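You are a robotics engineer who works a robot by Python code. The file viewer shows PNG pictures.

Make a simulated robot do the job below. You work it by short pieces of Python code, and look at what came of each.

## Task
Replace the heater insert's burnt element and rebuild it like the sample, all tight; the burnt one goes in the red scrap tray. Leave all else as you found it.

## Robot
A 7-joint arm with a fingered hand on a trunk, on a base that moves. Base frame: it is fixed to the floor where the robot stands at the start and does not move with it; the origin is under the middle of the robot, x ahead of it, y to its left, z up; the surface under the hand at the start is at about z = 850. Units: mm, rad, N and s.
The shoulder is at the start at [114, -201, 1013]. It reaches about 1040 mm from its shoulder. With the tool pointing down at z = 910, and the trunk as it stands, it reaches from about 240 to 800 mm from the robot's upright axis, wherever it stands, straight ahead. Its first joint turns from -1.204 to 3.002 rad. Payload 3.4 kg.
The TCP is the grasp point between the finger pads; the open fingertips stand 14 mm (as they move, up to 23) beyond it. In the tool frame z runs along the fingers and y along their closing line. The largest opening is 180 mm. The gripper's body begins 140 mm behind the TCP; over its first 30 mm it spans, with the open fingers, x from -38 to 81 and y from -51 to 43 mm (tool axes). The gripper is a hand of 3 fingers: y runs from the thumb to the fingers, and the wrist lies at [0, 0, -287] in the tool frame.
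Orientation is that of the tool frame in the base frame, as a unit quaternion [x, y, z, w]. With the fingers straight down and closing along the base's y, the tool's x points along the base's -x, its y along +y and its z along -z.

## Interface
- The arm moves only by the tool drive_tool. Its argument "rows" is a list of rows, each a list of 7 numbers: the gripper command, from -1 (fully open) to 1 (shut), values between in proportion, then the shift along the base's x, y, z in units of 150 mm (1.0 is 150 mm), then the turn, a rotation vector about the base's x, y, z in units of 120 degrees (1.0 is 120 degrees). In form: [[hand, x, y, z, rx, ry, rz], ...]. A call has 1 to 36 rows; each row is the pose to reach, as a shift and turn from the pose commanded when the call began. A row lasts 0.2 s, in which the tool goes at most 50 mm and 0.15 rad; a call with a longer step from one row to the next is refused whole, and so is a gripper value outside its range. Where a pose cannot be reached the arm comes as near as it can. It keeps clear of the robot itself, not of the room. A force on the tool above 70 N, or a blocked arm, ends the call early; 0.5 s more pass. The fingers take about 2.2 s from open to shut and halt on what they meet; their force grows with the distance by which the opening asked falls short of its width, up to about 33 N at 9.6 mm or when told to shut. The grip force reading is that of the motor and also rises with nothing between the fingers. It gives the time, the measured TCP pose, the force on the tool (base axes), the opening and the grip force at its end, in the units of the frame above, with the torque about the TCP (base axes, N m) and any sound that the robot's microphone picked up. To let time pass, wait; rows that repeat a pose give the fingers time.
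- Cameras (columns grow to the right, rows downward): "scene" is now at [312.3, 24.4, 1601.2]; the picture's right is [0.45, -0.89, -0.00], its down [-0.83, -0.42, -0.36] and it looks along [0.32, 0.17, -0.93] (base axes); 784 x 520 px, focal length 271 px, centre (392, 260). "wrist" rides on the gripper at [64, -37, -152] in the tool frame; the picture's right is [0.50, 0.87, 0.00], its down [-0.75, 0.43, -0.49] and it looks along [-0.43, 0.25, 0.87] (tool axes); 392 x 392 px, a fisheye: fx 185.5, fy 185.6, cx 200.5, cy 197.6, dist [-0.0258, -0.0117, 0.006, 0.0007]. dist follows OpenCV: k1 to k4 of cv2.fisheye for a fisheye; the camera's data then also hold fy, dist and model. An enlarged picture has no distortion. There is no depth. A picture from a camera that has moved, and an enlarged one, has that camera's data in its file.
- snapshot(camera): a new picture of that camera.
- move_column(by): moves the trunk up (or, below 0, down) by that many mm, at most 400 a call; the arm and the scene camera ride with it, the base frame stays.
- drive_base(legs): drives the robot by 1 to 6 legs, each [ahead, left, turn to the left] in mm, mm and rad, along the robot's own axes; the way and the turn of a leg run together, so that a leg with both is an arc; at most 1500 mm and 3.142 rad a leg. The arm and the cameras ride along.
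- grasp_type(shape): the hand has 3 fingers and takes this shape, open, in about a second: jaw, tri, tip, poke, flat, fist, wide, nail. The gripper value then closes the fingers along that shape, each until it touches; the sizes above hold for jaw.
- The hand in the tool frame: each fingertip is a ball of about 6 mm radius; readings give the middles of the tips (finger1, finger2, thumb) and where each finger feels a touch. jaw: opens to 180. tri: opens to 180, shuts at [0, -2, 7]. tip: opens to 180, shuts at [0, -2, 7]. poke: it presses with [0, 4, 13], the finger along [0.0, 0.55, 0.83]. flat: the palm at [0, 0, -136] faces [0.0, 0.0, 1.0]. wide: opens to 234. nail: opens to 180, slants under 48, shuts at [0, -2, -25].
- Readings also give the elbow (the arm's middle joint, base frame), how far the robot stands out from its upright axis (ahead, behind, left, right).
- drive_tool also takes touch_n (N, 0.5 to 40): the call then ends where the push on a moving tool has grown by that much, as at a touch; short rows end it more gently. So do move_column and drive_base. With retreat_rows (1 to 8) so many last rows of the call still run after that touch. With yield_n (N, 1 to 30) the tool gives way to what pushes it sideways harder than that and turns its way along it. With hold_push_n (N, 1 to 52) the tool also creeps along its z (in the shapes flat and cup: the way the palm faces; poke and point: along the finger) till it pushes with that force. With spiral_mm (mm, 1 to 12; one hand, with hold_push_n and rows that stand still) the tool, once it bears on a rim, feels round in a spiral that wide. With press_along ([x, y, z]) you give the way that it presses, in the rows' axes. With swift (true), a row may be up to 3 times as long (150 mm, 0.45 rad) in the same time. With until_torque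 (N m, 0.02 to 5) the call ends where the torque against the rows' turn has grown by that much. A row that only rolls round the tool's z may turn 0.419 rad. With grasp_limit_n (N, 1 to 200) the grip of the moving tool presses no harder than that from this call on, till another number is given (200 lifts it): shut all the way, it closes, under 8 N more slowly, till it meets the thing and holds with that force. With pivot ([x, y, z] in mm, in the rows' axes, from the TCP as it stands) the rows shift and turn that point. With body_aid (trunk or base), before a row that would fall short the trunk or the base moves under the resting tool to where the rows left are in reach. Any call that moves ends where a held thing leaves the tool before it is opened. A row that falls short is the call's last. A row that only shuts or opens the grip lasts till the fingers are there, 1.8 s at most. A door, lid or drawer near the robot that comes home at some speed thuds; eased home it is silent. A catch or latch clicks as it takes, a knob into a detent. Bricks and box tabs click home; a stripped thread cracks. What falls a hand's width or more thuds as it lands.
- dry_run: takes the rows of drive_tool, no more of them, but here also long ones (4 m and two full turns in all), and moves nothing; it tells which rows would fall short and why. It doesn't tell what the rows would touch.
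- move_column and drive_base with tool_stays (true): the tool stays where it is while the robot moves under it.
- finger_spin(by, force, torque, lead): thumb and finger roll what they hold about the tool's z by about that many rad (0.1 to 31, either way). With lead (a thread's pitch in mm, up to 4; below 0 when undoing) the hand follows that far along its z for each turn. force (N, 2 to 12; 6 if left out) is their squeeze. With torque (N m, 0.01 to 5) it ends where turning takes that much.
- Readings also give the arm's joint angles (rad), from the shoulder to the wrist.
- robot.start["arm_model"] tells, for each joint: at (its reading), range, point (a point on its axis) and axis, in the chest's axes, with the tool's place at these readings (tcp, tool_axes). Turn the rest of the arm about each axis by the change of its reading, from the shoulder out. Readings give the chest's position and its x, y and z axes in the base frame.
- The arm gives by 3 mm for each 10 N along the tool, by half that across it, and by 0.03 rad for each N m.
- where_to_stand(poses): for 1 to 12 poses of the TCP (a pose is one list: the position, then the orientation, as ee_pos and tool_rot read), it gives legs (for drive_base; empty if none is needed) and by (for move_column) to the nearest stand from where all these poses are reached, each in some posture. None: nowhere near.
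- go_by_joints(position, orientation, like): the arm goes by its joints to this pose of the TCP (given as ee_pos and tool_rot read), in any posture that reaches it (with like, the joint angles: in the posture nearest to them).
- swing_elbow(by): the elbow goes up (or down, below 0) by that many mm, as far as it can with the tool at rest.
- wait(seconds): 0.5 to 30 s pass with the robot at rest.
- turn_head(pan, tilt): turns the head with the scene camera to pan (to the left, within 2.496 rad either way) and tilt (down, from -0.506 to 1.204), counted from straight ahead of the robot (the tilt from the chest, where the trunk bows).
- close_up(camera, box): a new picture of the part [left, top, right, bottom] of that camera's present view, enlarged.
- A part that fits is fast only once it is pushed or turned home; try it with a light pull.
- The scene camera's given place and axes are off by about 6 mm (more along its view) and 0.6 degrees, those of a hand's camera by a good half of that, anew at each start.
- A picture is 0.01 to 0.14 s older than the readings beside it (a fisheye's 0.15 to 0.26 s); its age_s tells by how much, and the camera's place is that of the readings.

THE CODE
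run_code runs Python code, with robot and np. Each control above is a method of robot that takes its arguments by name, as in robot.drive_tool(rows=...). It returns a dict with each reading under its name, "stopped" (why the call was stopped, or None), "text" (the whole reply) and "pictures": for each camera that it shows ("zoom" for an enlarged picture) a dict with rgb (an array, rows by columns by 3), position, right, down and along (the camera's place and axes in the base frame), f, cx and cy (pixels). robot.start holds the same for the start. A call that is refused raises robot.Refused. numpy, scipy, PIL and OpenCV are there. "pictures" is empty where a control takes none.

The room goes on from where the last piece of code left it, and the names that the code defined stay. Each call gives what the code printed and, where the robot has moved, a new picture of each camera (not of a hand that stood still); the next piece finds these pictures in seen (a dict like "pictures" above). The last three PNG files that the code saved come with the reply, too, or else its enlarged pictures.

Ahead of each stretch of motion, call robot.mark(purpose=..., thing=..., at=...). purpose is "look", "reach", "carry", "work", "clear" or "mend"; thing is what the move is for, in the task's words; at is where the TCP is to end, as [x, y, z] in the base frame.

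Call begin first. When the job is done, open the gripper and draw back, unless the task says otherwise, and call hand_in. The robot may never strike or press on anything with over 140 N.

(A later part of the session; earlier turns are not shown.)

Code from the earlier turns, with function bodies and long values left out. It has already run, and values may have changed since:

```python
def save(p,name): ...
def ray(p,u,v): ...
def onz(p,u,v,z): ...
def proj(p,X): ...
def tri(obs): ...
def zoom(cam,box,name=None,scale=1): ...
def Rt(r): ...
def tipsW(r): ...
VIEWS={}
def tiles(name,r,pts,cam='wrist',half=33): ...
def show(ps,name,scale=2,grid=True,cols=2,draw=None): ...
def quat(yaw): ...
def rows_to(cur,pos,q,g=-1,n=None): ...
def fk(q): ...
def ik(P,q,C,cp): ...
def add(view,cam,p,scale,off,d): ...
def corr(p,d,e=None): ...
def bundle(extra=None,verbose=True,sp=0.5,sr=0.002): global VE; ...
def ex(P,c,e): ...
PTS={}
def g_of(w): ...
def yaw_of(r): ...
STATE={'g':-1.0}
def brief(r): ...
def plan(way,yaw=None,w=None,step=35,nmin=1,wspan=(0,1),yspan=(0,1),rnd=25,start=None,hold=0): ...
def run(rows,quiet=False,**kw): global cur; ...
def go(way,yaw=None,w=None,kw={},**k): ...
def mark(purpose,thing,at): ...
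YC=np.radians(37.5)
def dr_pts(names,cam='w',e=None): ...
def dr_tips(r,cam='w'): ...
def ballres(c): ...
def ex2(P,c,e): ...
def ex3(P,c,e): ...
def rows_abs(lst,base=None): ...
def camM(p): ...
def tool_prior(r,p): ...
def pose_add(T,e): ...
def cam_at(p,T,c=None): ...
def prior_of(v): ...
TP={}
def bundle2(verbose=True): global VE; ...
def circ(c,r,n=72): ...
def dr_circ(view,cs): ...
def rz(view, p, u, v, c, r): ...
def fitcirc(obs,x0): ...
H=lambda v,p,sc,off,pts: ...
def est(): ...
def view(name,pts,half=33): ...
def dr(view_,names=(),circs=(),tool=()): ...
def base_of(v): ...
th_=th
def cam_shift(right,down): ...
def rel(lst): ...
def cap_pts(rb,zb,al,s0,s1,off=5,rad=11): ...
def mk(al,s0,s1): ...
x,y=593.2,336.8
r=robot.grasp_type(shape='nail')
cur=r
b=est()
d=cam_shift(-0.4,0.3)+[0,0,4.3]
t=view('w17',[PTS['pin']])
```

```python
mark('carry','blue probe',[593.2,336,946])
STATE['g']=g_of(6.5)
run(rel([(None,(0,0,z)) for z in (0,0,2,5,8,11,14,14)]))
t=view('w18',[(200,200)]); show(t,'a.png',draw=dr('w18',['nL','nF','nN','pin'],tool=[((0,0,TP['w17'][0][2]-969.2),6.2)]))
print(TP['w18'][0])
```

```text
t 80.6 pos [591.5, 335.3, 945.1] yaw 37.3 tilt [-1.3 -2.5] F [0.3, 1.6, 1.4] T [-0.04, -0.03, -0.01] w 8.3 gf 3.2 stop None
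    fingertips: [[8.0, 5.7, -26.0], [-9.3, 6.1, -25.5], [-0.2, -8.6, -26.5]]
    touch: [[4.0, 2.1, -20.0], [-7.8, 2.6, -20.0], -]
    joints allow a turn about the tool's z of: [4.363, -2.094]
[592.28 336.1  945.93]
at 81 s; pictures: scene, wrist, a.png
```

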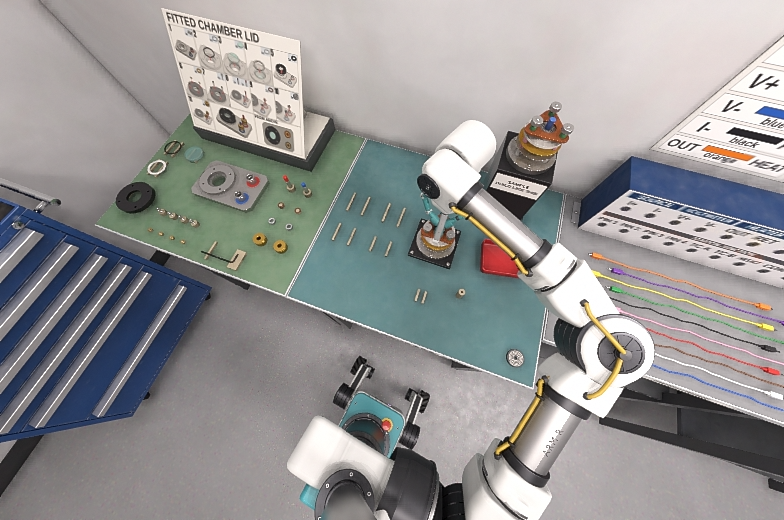

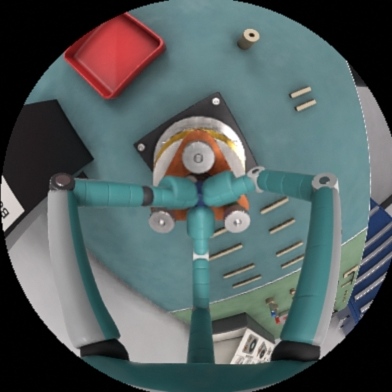

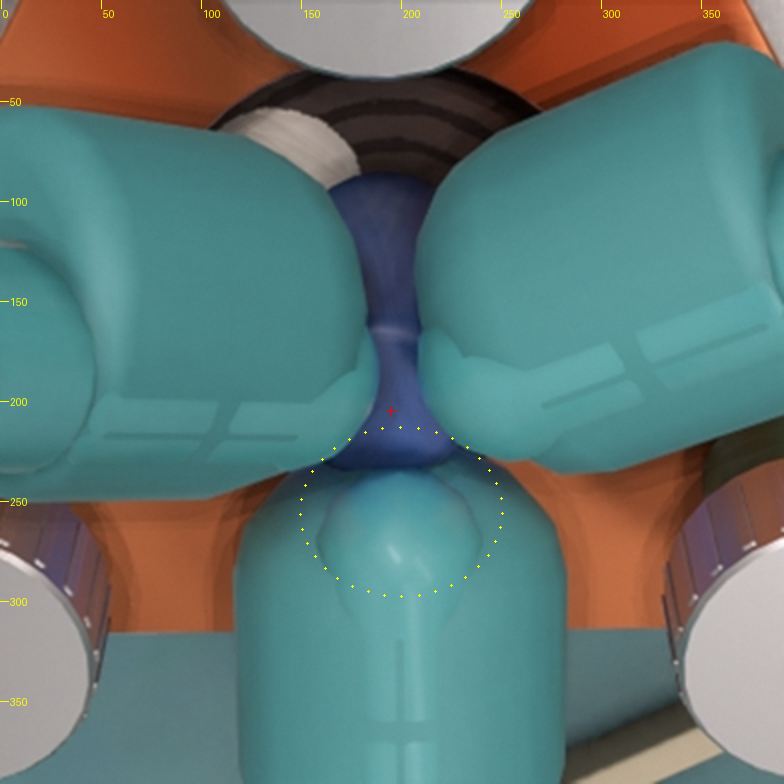

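```python
mark('mend','blue probe',[593.2,336.6,932.5])
b=base_of('w18'); x,y=593.1,336.5
run(rows_abs([(22,(x,y,946),YC),(22,(x,y,942),YC),(22,(x,y,936),YC),(22,(x,y,932.5),YC)],b))
run(rel([(5,(0,0,0))]*6),grasp_limit_n=7)
t=view('w19',[PTS['pin']]); show(t,'a.png',draw=dr('w19',['nL','nF','nN','pin'],tool=[((0,0,TP['w19'][0][2]-969.2),6.2)]))
print(TP['w19'][0])
```

```text
t 81.8 pos [594.0, 335.4, 931.6] yaw 37.3 tilt [-1.9 -0.6] F [-0.1, -0.1, -0.3] T [-0.01, -0.06, -0.01] w 21.1 gf 0.1 stop None
    fingertips: [[14.9, 9.6, -25.8], [-15.0, 8.4, -24.8], [1.0, -17.2, -23.7]]
    joints allow a turn about the tool's z of: [4.363, -2.094]
t 84.0 pos [592.4, 334.6, 933.8] yaw 37.1 tilt [0. 0.] F [-2.5, -2.2, 11.0] T [0.02, -0.05, 0.01] w 9.3 gf 6.9 stop None
    mean force: [-0.58, -0.73, 4.56]
    fingertips: [[8.0, 3.7, -26.8], [-10.2, 6.0, -26.5], [0.3, -7.4, -26.8]]
    joints allow a turn about the tool's z of: [4.363, -2.094]
[592.48 335.65 934.02]
at 84 s; pictures: scene, wrist, a.png
```

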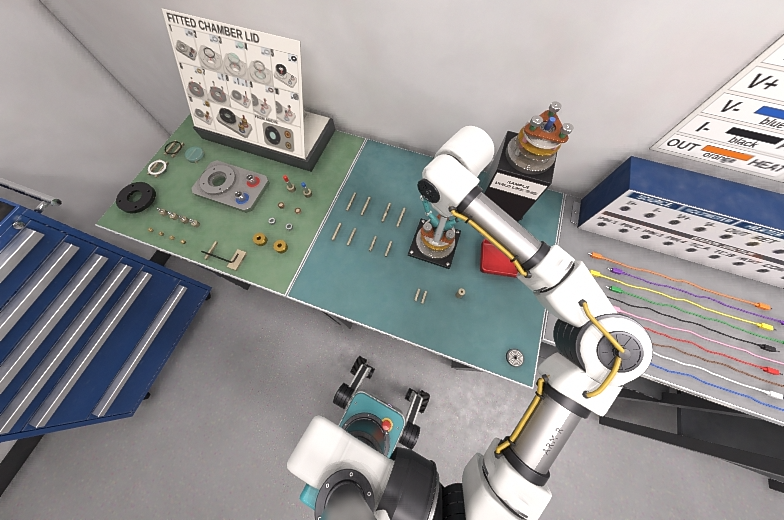

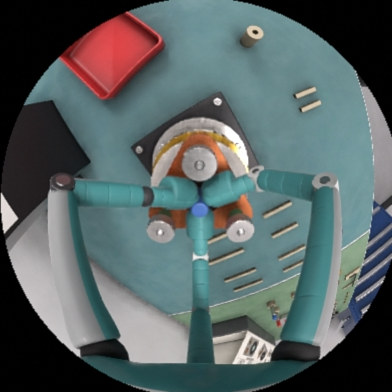

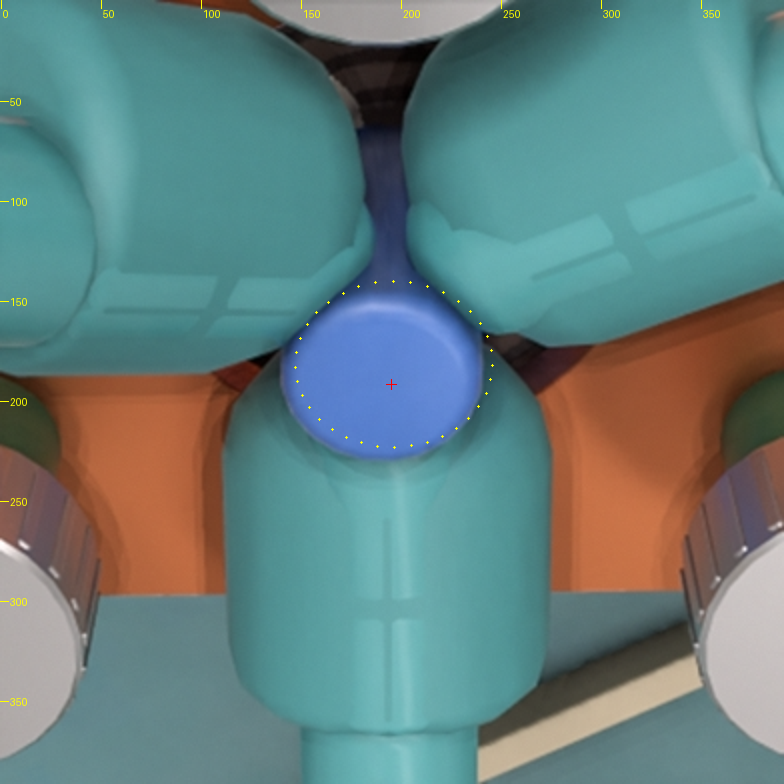

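```python
mark('work','blue probe',[592.5,335.7,941])
ts=[t[0]]
for k in range(3):
    run(rel([(None,(0,0,3))]*4))
    t=view('w2%d'%k,[PTS['pin']]); ts.append(t[0]); print(TP['w2%d'%k][0])
show(ts,'a.png')
```

```text
t 85.0 pos [592.2, 335.7, 937.7] yaw 37.1 tilt [1.9 0.6] F [-4.0, -3.1, 13.3] T [0.1, -0.06, 0.01] w 9.3 gf 6.8 stop None
    mean force: [-3.18, -1.76, 9.7]
    fingertips: [[8.0, 3.7, -26.8], [-10.2, 6.0, -26.5], [0.3, -7.4, -26.8]]
    joints allow a turn about the tool's z of: [4.363, -2.094]
[592.77 336.56 938.16]
t 85.9 pos [592.3, 334.9, 941.5] yaw 37.1 tilt [1.9 0.6] F [-1.4, 1.0, 10.2] T [0.05, -0.02, -0.02] w 9.3 gf 6.6 stop None
    mean force: [-1.31, -1.31, 11.29]
    fingertips: [[8.0, 3.7, -26.8], [-10.2, 6.0, -26.5], [-0.2, -6.6, -28.6]]
    joints allow a turn about the tool's z of: [4.363, -2.094]
[592.59 335.71 942.36]
t 86.8 pos [593.3, 335.1, 943.7] yaw 37.2 tilt [ 0.6 -1.9] F [-1.6, 0.3, 14.3] T [-0.05, -0.05, -0.05] w 8.9 gf 7.1 stop None
    mean force: [-1.14, 0.76, 11.8]
    fingertips: [[8.0, 3.7, -26.8], [-10.1, 4.8, -27.1], [-0.2, -6.6, -28.6]]
    joints allow a turn about the tool's z of: [4.363, -2.094]
[593.3  335.5  943.93]
at 87 s; pictures: scene, wrist, a.png
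```

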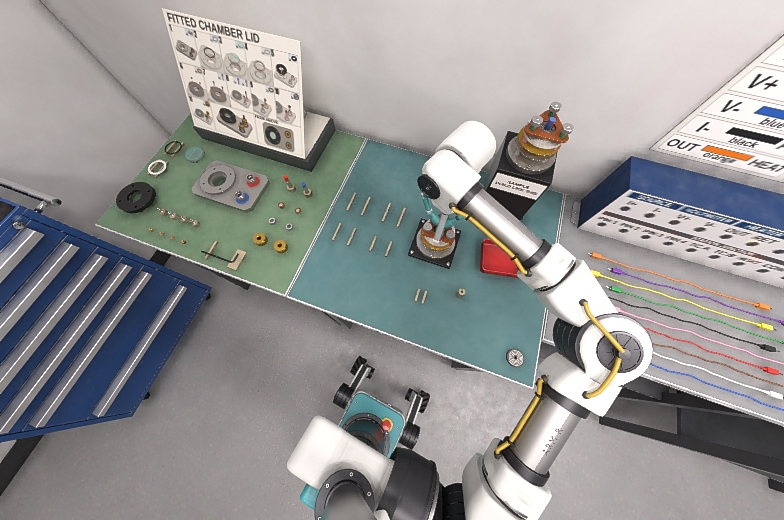

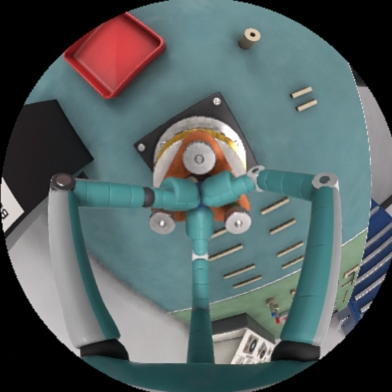

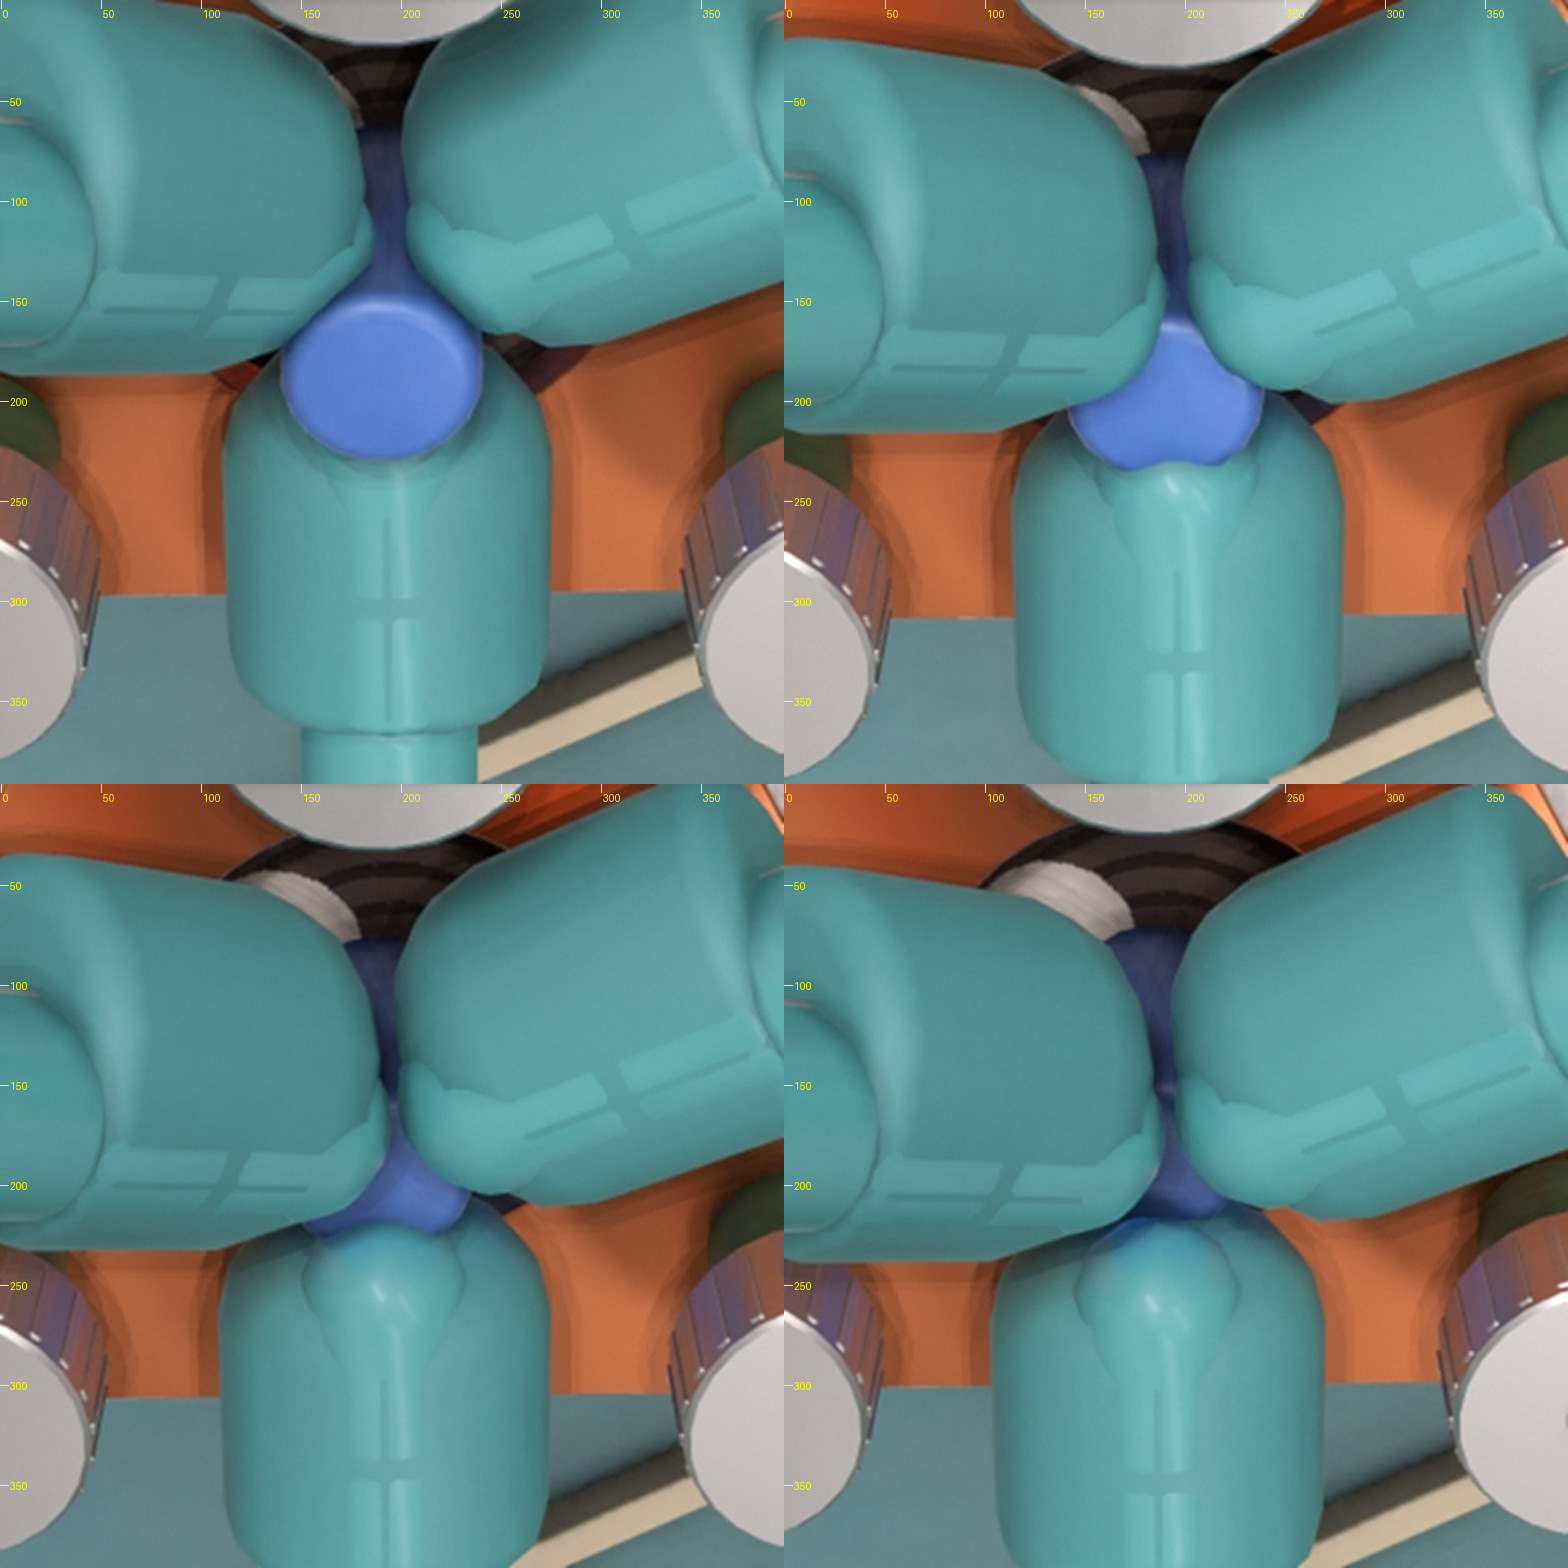

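```python
mark('mend','blue probe',[593.2,336.6,933])
b=dict(ee_pos=[593.0,335.9,940.8],tool_rot=cur['tool_rot']); x,y=593.1,336.3
run(rows_abs([(22,(x,y,942),YC),(22,(x,y,939),YC),(22,(x,y,935),YC),(22,(x,y,933),YC)],b))
run(rel([(10,(0,0,0))]*5),grasp_limit_n=2)
t=view('w23',[PTS['pin']]); show(t,'a.png',draw=dr('w23',['nL','nF','nN','pin'],tool=[((0,0,TP['w23'][0][2]-969.2),6.2)]))
print(TP['w23'][0])
```

```text
t 88.0 pos [593.7, 335.5, 932.8] yaw 37.7 tilt [-1.9 -0.6] F [-0.3, 0.0, -1.0] T [-0.03, -0.01, -0.02] w 21.2 gf 0.0 stop None
    fingertips: [[15.2, 8.7, -25.2], [-14.7, 7.6, -25.2], [-0.3, -17.4, -24.9]]
    joints allow a turn about the tool's z of: [4.363, -2.094]
t 89.3 pos [593.2, 335.3, 934.2] yaw 37.7 tilt [0. 0.] F [0.1, 0.2, 2.6] T [0.01, 0.03, -0.04] w 11.1 gf 1.6 stop None
    mean force: [0.05, 0.23, 1.5]
    fingertips: [[9.6, 6.0, -25.0], [-9.5, 5.6, -25.1], [0.3, -9.9, -26.2]]
    joints allow a turn about the tool's z of: [4.363, -2.094]
[593.49 335.87 934.39]
at 89 s; pictures: scene, wrist, a.png
```

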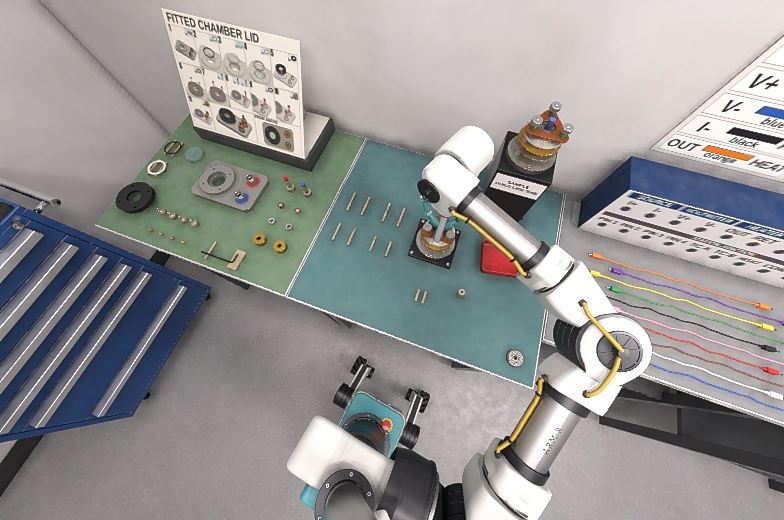

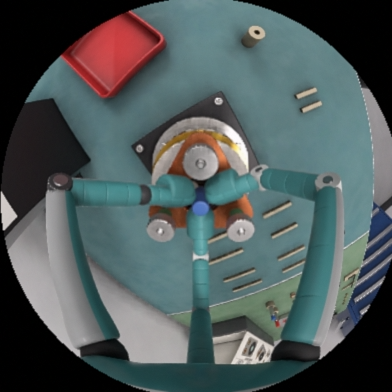

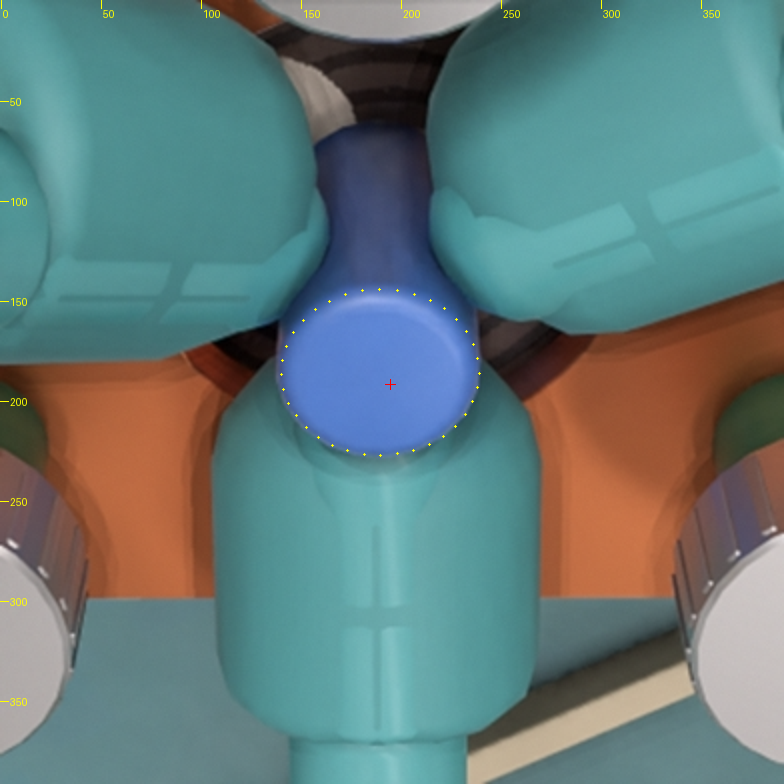

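```python
mark('work','blue probe',[593.3,335.7,941])
run(rel([(None,(0,0,7))]*2))
t2_=view('w24',[PTS['pin']]); show(t+t2_,'a.png')
print(TP['w24'][0])
```

```text
t 90.1 pos [593.4, 335.1, 940.6] yaw 37.7 tilt [0. 0.] F [-0.7, 0.9, 2.0] T [0.08, -0.03, -0.01] w 11.0 gf 2.1 stop None
    fingertips: [[9.5, 5.0, -24.6], [-9.5, 5.6, -25.1], [0.3, -9.9, -26.2]]
    joints allow a turn about the tool's z of: [4.363, -2.094]
[593.28 336.36 940.81]
at 90 s; pictures: scene, wrist, a.png
```

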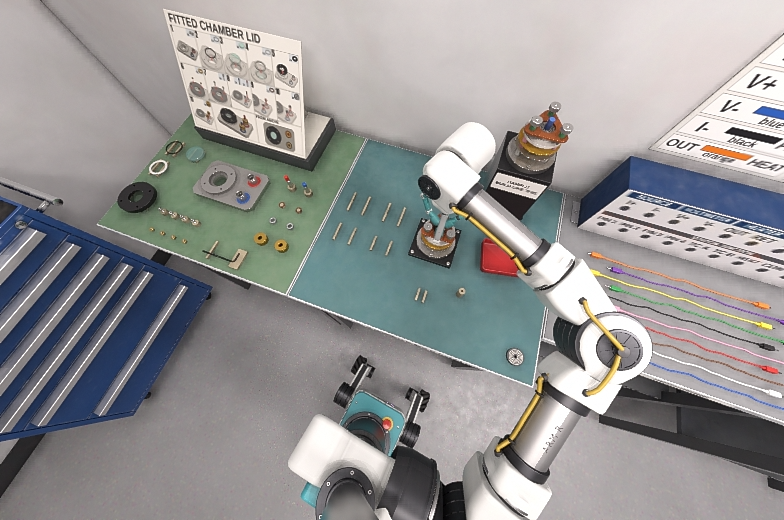

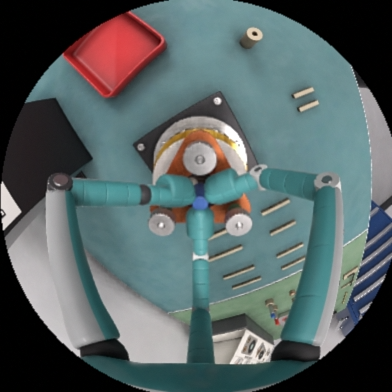

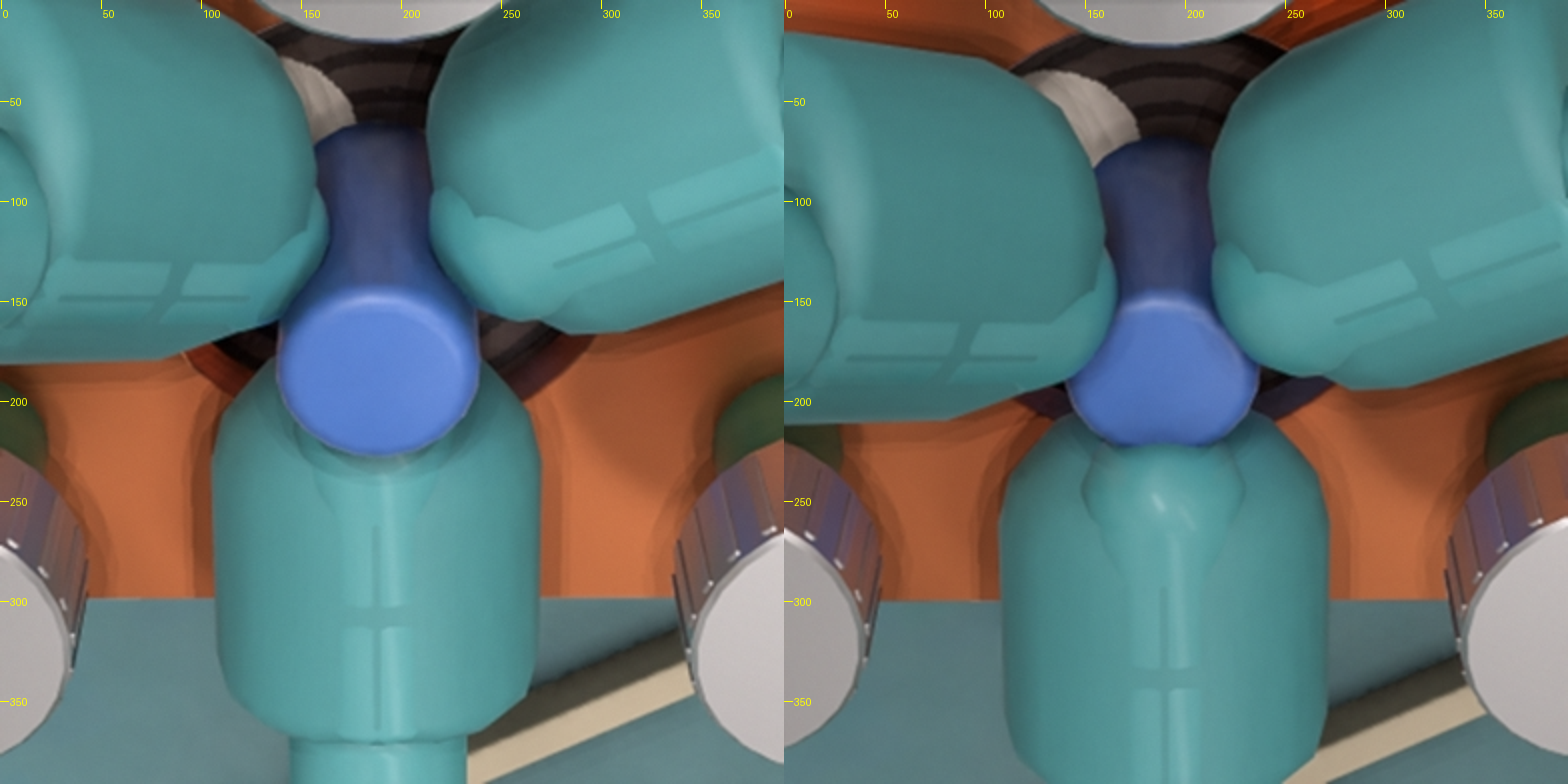

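```python
mark('clear','blue probe',[580,354,1005])
NL=np.array([571.4,365.6,972.2]); NN=np.array([579.4,303.4,972.2]); NF=np.array([629.3,341.4,972.2])
b=base_of('w24')
go([[593.2,336.5,965],[*NL[:2],1005]],np.radians(-30),40,nmin=6,wspan=(0,.3),yspan=(.3,1),start=b)
r=robot.grasp_type(shape='tip'); cur=r; STATE['g']=-1
mark('reach','left knurled nut',NL+[0,0,1.5])
Y0=np.radians(-142.5)
rows=plan([[*NL[:2],1000]],Y0,36,start=est(),wspan=(0,.7))
print(len(rows),robot.dry_run(rows=rows)['text'])
run(rows); print(cur['joint angles'])
t=view('w25',['nL','sFL']); show(t,'a.png',draw=dr('w25',['nL','nF','nN','pin','sFL','sL','sm','sFR'],tool=[((0,0,TP['w25'][0][2]-972.4),11)]))
print(TP['w25'][0])
```

```text
t 93.9 pos [572.9, 366.2, 1004.3] yaw -29.7 tilt [-2.8  4.9] F [-1.3, -0.5, 0.1] T [-0.01, 0.03, 0.02] w 38.6 gf 0.0 stop None
    fingertips: [[23.4, 12.3, -24.9], [-22.0, 12.9, -25.0], [0.0, -25.4, -25.2]]
    joints allow a turn about the tool's z of: [3.142, -3.316]
20 every row is in reach
fingertips at the last pose, as now bent (base frame): [[667.0, 377.0, 992.0], [534.0, 276.0, 992.0], [514.0, 439.0, 992.0]]
t 99.1 pos [570.7, 365.2, 998.1] yaw -142.8 tilt [-5.1  2.5] F [0.3, -0.5, -0.1] T [0.01, -0.01, 0.01] w 35.2 gf 0.0 stop None
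    fingertips: [[20.6, 11.5, 6.4], [-20.9, 12.2, 7.5], [0.6, -23.8, 7.4]]
    joints allow a turn about the tool's z of: [1.222, -5.236]
[2.62, 0.052, -1.864, 1.318, 2.339, -1.562, 2.072]
[570.25 365.37 999.06]
at 99 s; pictures: scene, wrist, a.png
```

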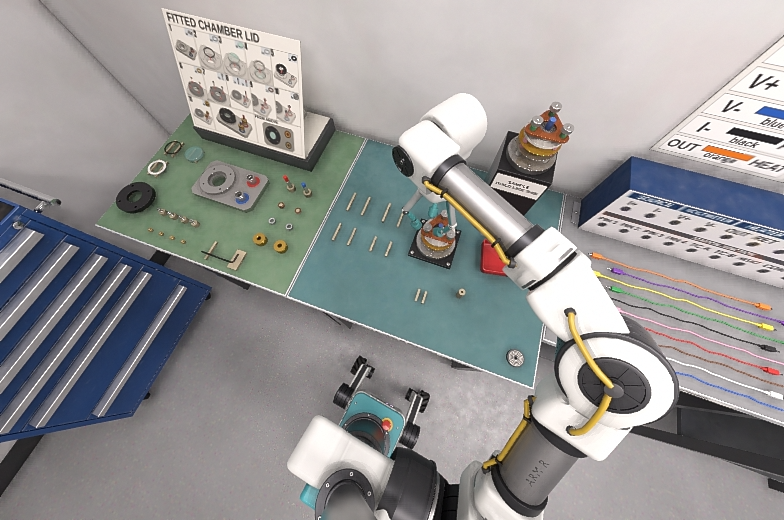

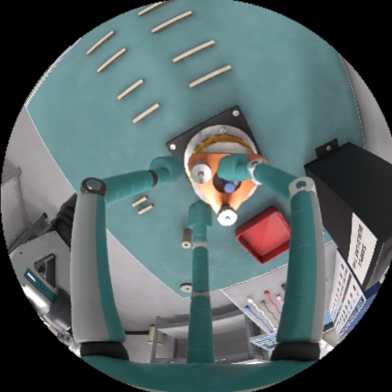

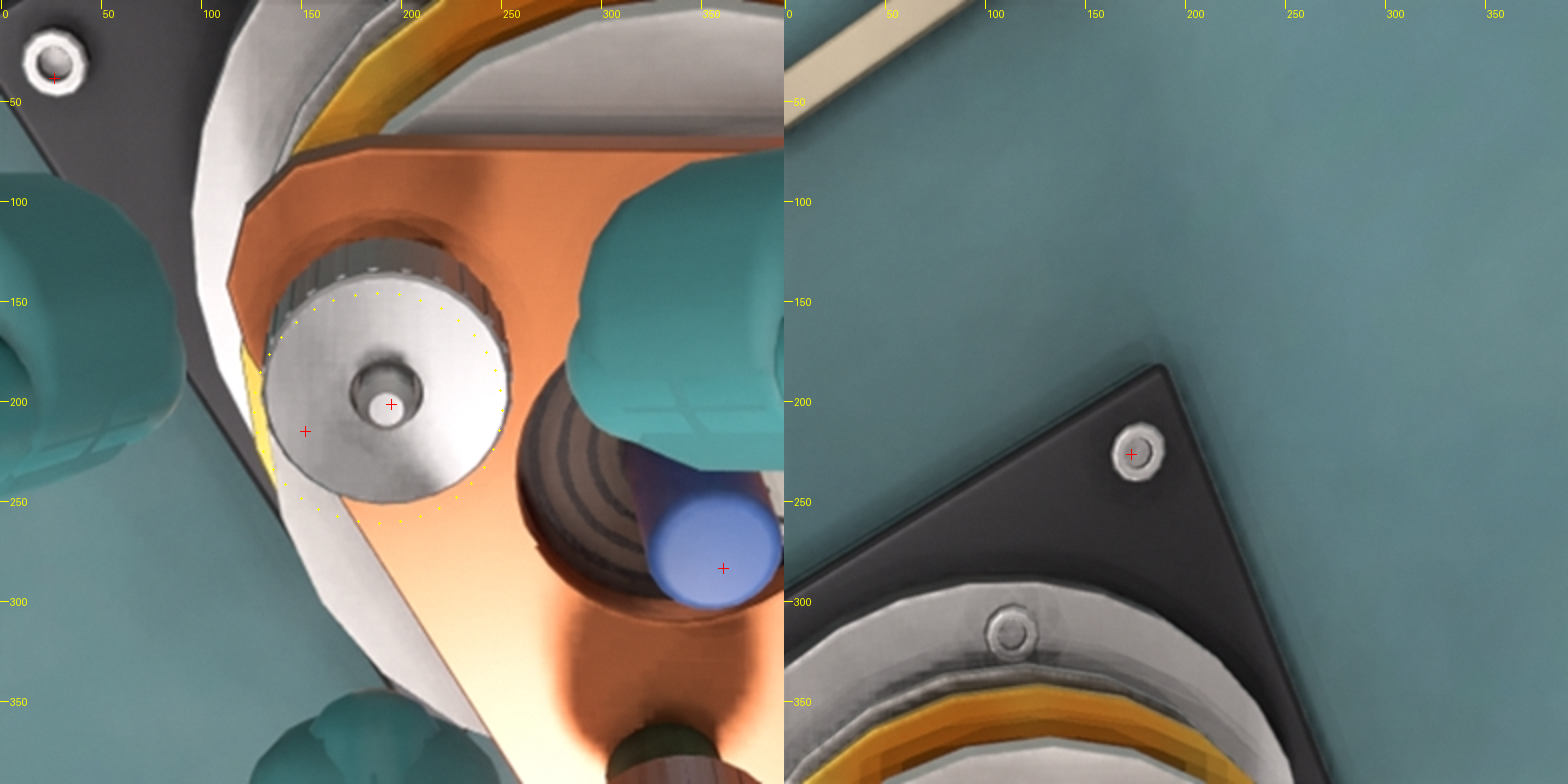

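```python
t=view('w26',['nL','sFL','sFR','nN']); show(t,'a.png',draw=dr('w26',['nL','nF','nN','pin','sFL','sL','sm','sFR','sN'],tool=[((0,0,TP['w26'][0][2]-972.4),11)]))
print(TP['w26'][0],VIEWS['w26']['P']['position'],VIEWS['w25']['P']['position'])
```

```text
[570.25 365.37 999.06] [ 599.4  434.  1151.8] [ 599.4  434.  1151.8]
at 99 s; pictures: a.png
```

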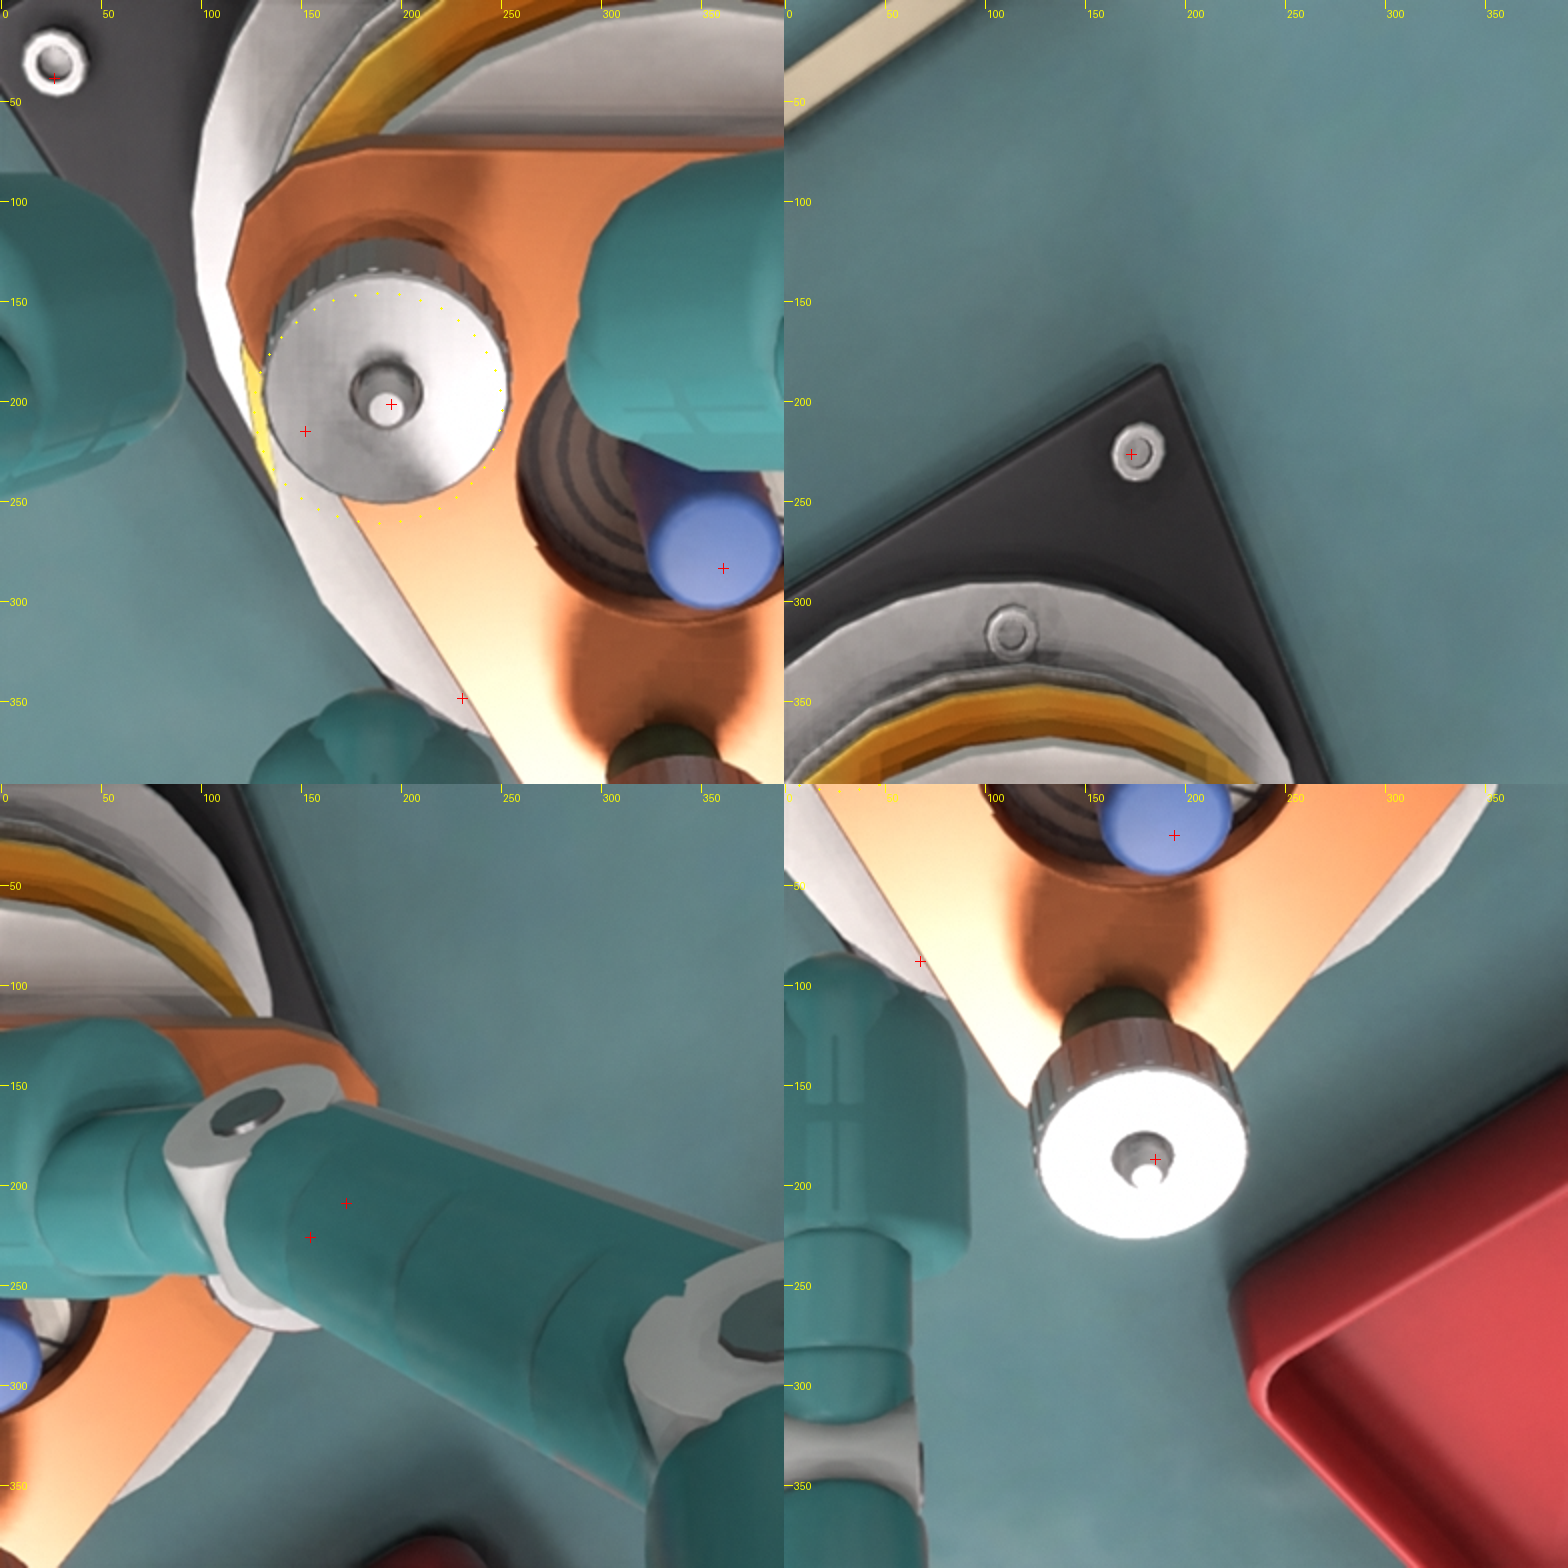

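```python
add('w26','w',t[0],2,(0,0),dict(nL=(387,389),tL=(386,409),sL=(55,62)))
add('w26','w',t[1],2,(784,0),dict(sFL=(1138,451)))
add('w26','w',t[3],2,(784,784),dict(nN=(1143,1154),tN=(1146,1176)))
add('w7','w',th_[0],2,(0,0),dict(hold=(105,349)));add('w7','w',th_[1],2,(784,0),dict(sFR=(1225,441)));add('w7','w',th_[2],2,(0,784),dict(tL=(376,1202)));add('w7','w',th_[3],2,(784,784),dict(nF=(1195,1166),tF=(1187,1195)))
mark('reach','left knurled nut',NL+[0,0,1.5])
d=cam_shift(0.45,-1.6); z0=TP['w26'][0][2]
run(rel([(36,d+[0,0,-5]),(36,d+[0,0,-13]),(35,d+[0,0,-21]),(33,d+[0,0,973.5-z0]),(26,d+[0,0,973.5-z0]),(14,d+[0,0,973.5-z0]),(14,d+[0,0,973.5-z0])]),grasp_limit_n=8)
t=view('w27',['nL']); show(t,'a.png',draw=dr('w27',['nL','nF','nN','pin','sFL','sL','sm','sFR','sN'],tool=[((0,0,TP['w27'][0][2]-972.4),11)]))
print(TP['w27'][0])
```

```text
t 101.9 pos [573.1, 365.7, 983.0] yaw -142.9 tilt [1.9 7. ] F [-0.7, -1.0, 16.3] T [0.06, -0.03, -0.04] w 15.7 gf 5.3 stop None
    mean force: [-0.15, -1.35, 9.27]
    fingertips: [[9.1, 5.6, 5.1], [-3.6, 3.3, 2.7], [-0.3, -9.4, 4.8]]
    touch: [-, [-1.5, 0.3, 7.1], -]
    joints allow a turn about the tool's z of: [1.222, -5.236]
[572.67 364.91 982.73]
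at 102 s; pictures: scene, wrist, a.png
```

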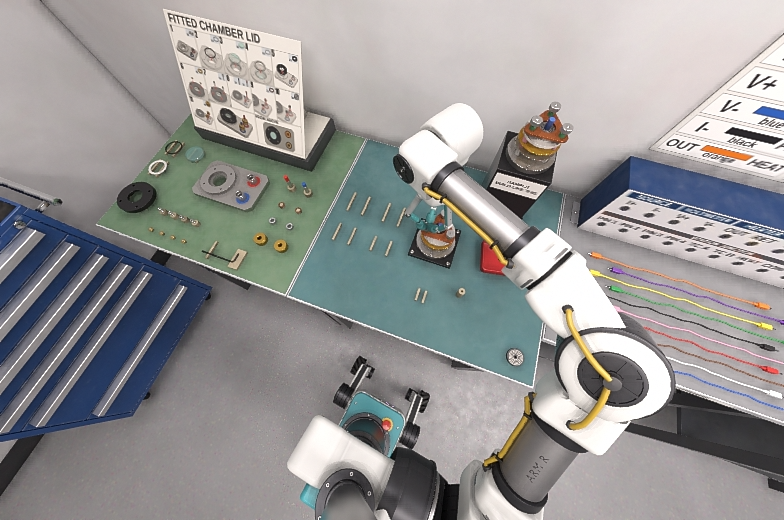

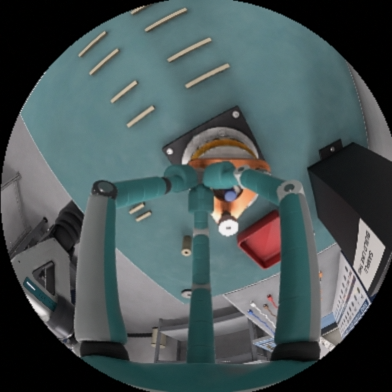

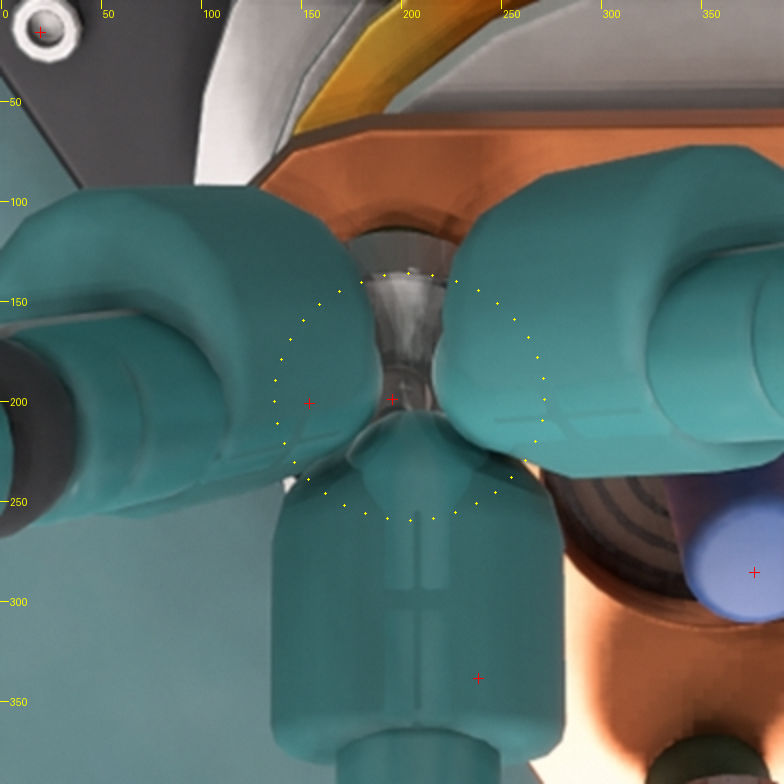

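```python
mark('mend','left knurled nut',NL+[0,0,1])
run(rel([(14,(0,0,9)),(26,(0,0,14)),(36,(0,0,15)),(36,(0,0,13)),(36,(0,0,7)),(36,(0,0,2)),(36,(0,0,-0.5)),(36,(0,0,-0.5))]),grasp_limit_n=200)
t=view('w28',['nL']); show(t,'a.png',draw=dr('w28',['nL','nF','nN','pin','sFL','sL','sm','sFR','sN'],tool=[((0,0,TP['w28'][0][2]-972.4),11)]))
print(TP['w28'][0])
```

```text
t 103.7 pos [571.3, 366.7, 974.3] yaw -142.6 tilt [-3.2  3.1] F [0.0, -0.3, 0.8] T [0.02, 0.02, -0.04] w 36.0 gf 0.1 stop None
    fingertips: [[20.6, 11.8, 7.0], [-20.2, 12.0, 6.1], [-0.3, -24.1, 7.1]]
    joints allow a turn about the tool's z of: [1.222, -5.236]
[571.47 366.15 974.61]
at 104 s; pictures: scene, wrist, a.png
```

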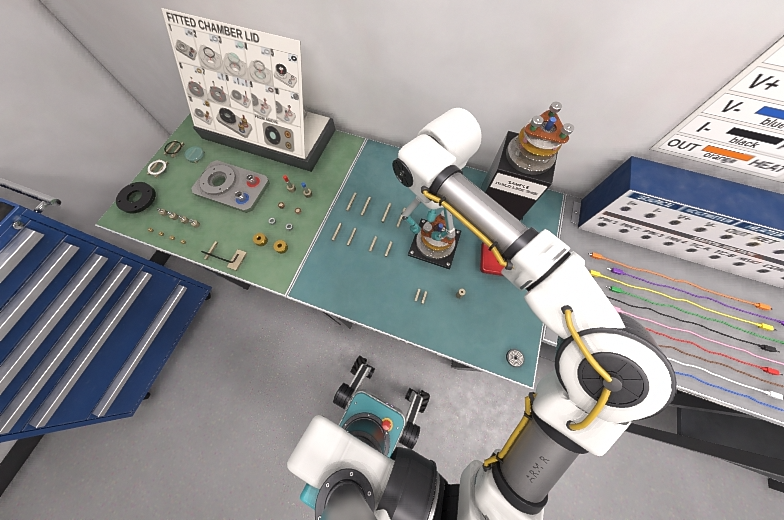

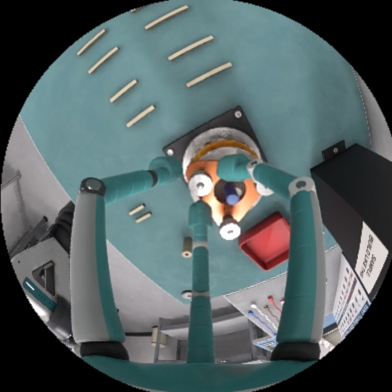

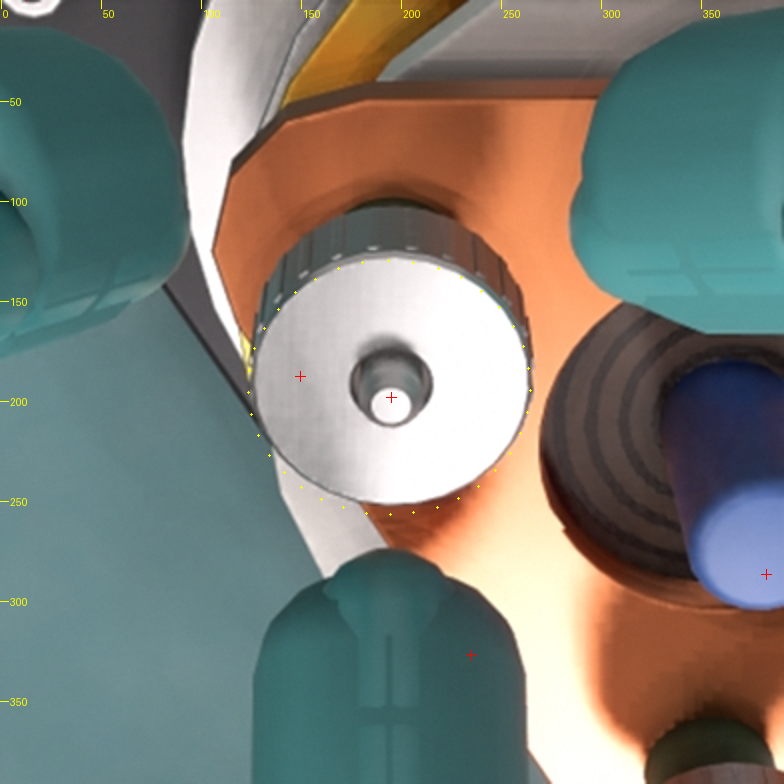

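```python
d=cam_shift(0.2,-0.6)+[0,0,-1.8]
run(rel([(32,d),(28,d),(16,d),(16,d)]))
r=robot.wait(seconds=0.6); cur=r; brief(r)
t=view('w29',['nL']); show(t,'a.png',draw=dr('w29',['nL','nF','nN','pin','sFL','sL','sm','sFR','sN'],tool=[((0,0,TP['w29'][0][2]-972.4),11)]))
print(TP['w29'][0])
```

```text
t 105.6 pos [571.6, 366.7, 974.5] yaw -142.7 tilt [-3.8 -1.3] F [-1.2, -2.8, 10.1] T [0.0, 0.09, 0.02] w 20.3 gf 18.1 stop None
    mean force: [0.38, -1.92, 3.59]
    fingertips: [[5.0, 8.6, 4.4], [-6.5, 9.1, 4.7], [-0.3, -10.3, 4.4]]
    joints allow a turn about the tool's z of: [1.222, -5.236]
t 106.2 pos [571.7, 366.6, 974.8] yaw -142.7 tilt [-4.4  0.6] F [-2.1, -2.7, 11.5] T [-0.07, 0.05, 0.04] w 20.2 gf 14.8 stop None
    mean force: [0.23, -2.57, 5.51]
    fingertips: [[6.5, 9.1, 5.4], [-7.0, 8.1, 4.4], [-0.3, -10.3, 4.4]]
[571.81 366.02 975.12]
at 106 s; pictures: scene, wrist, a.png
```

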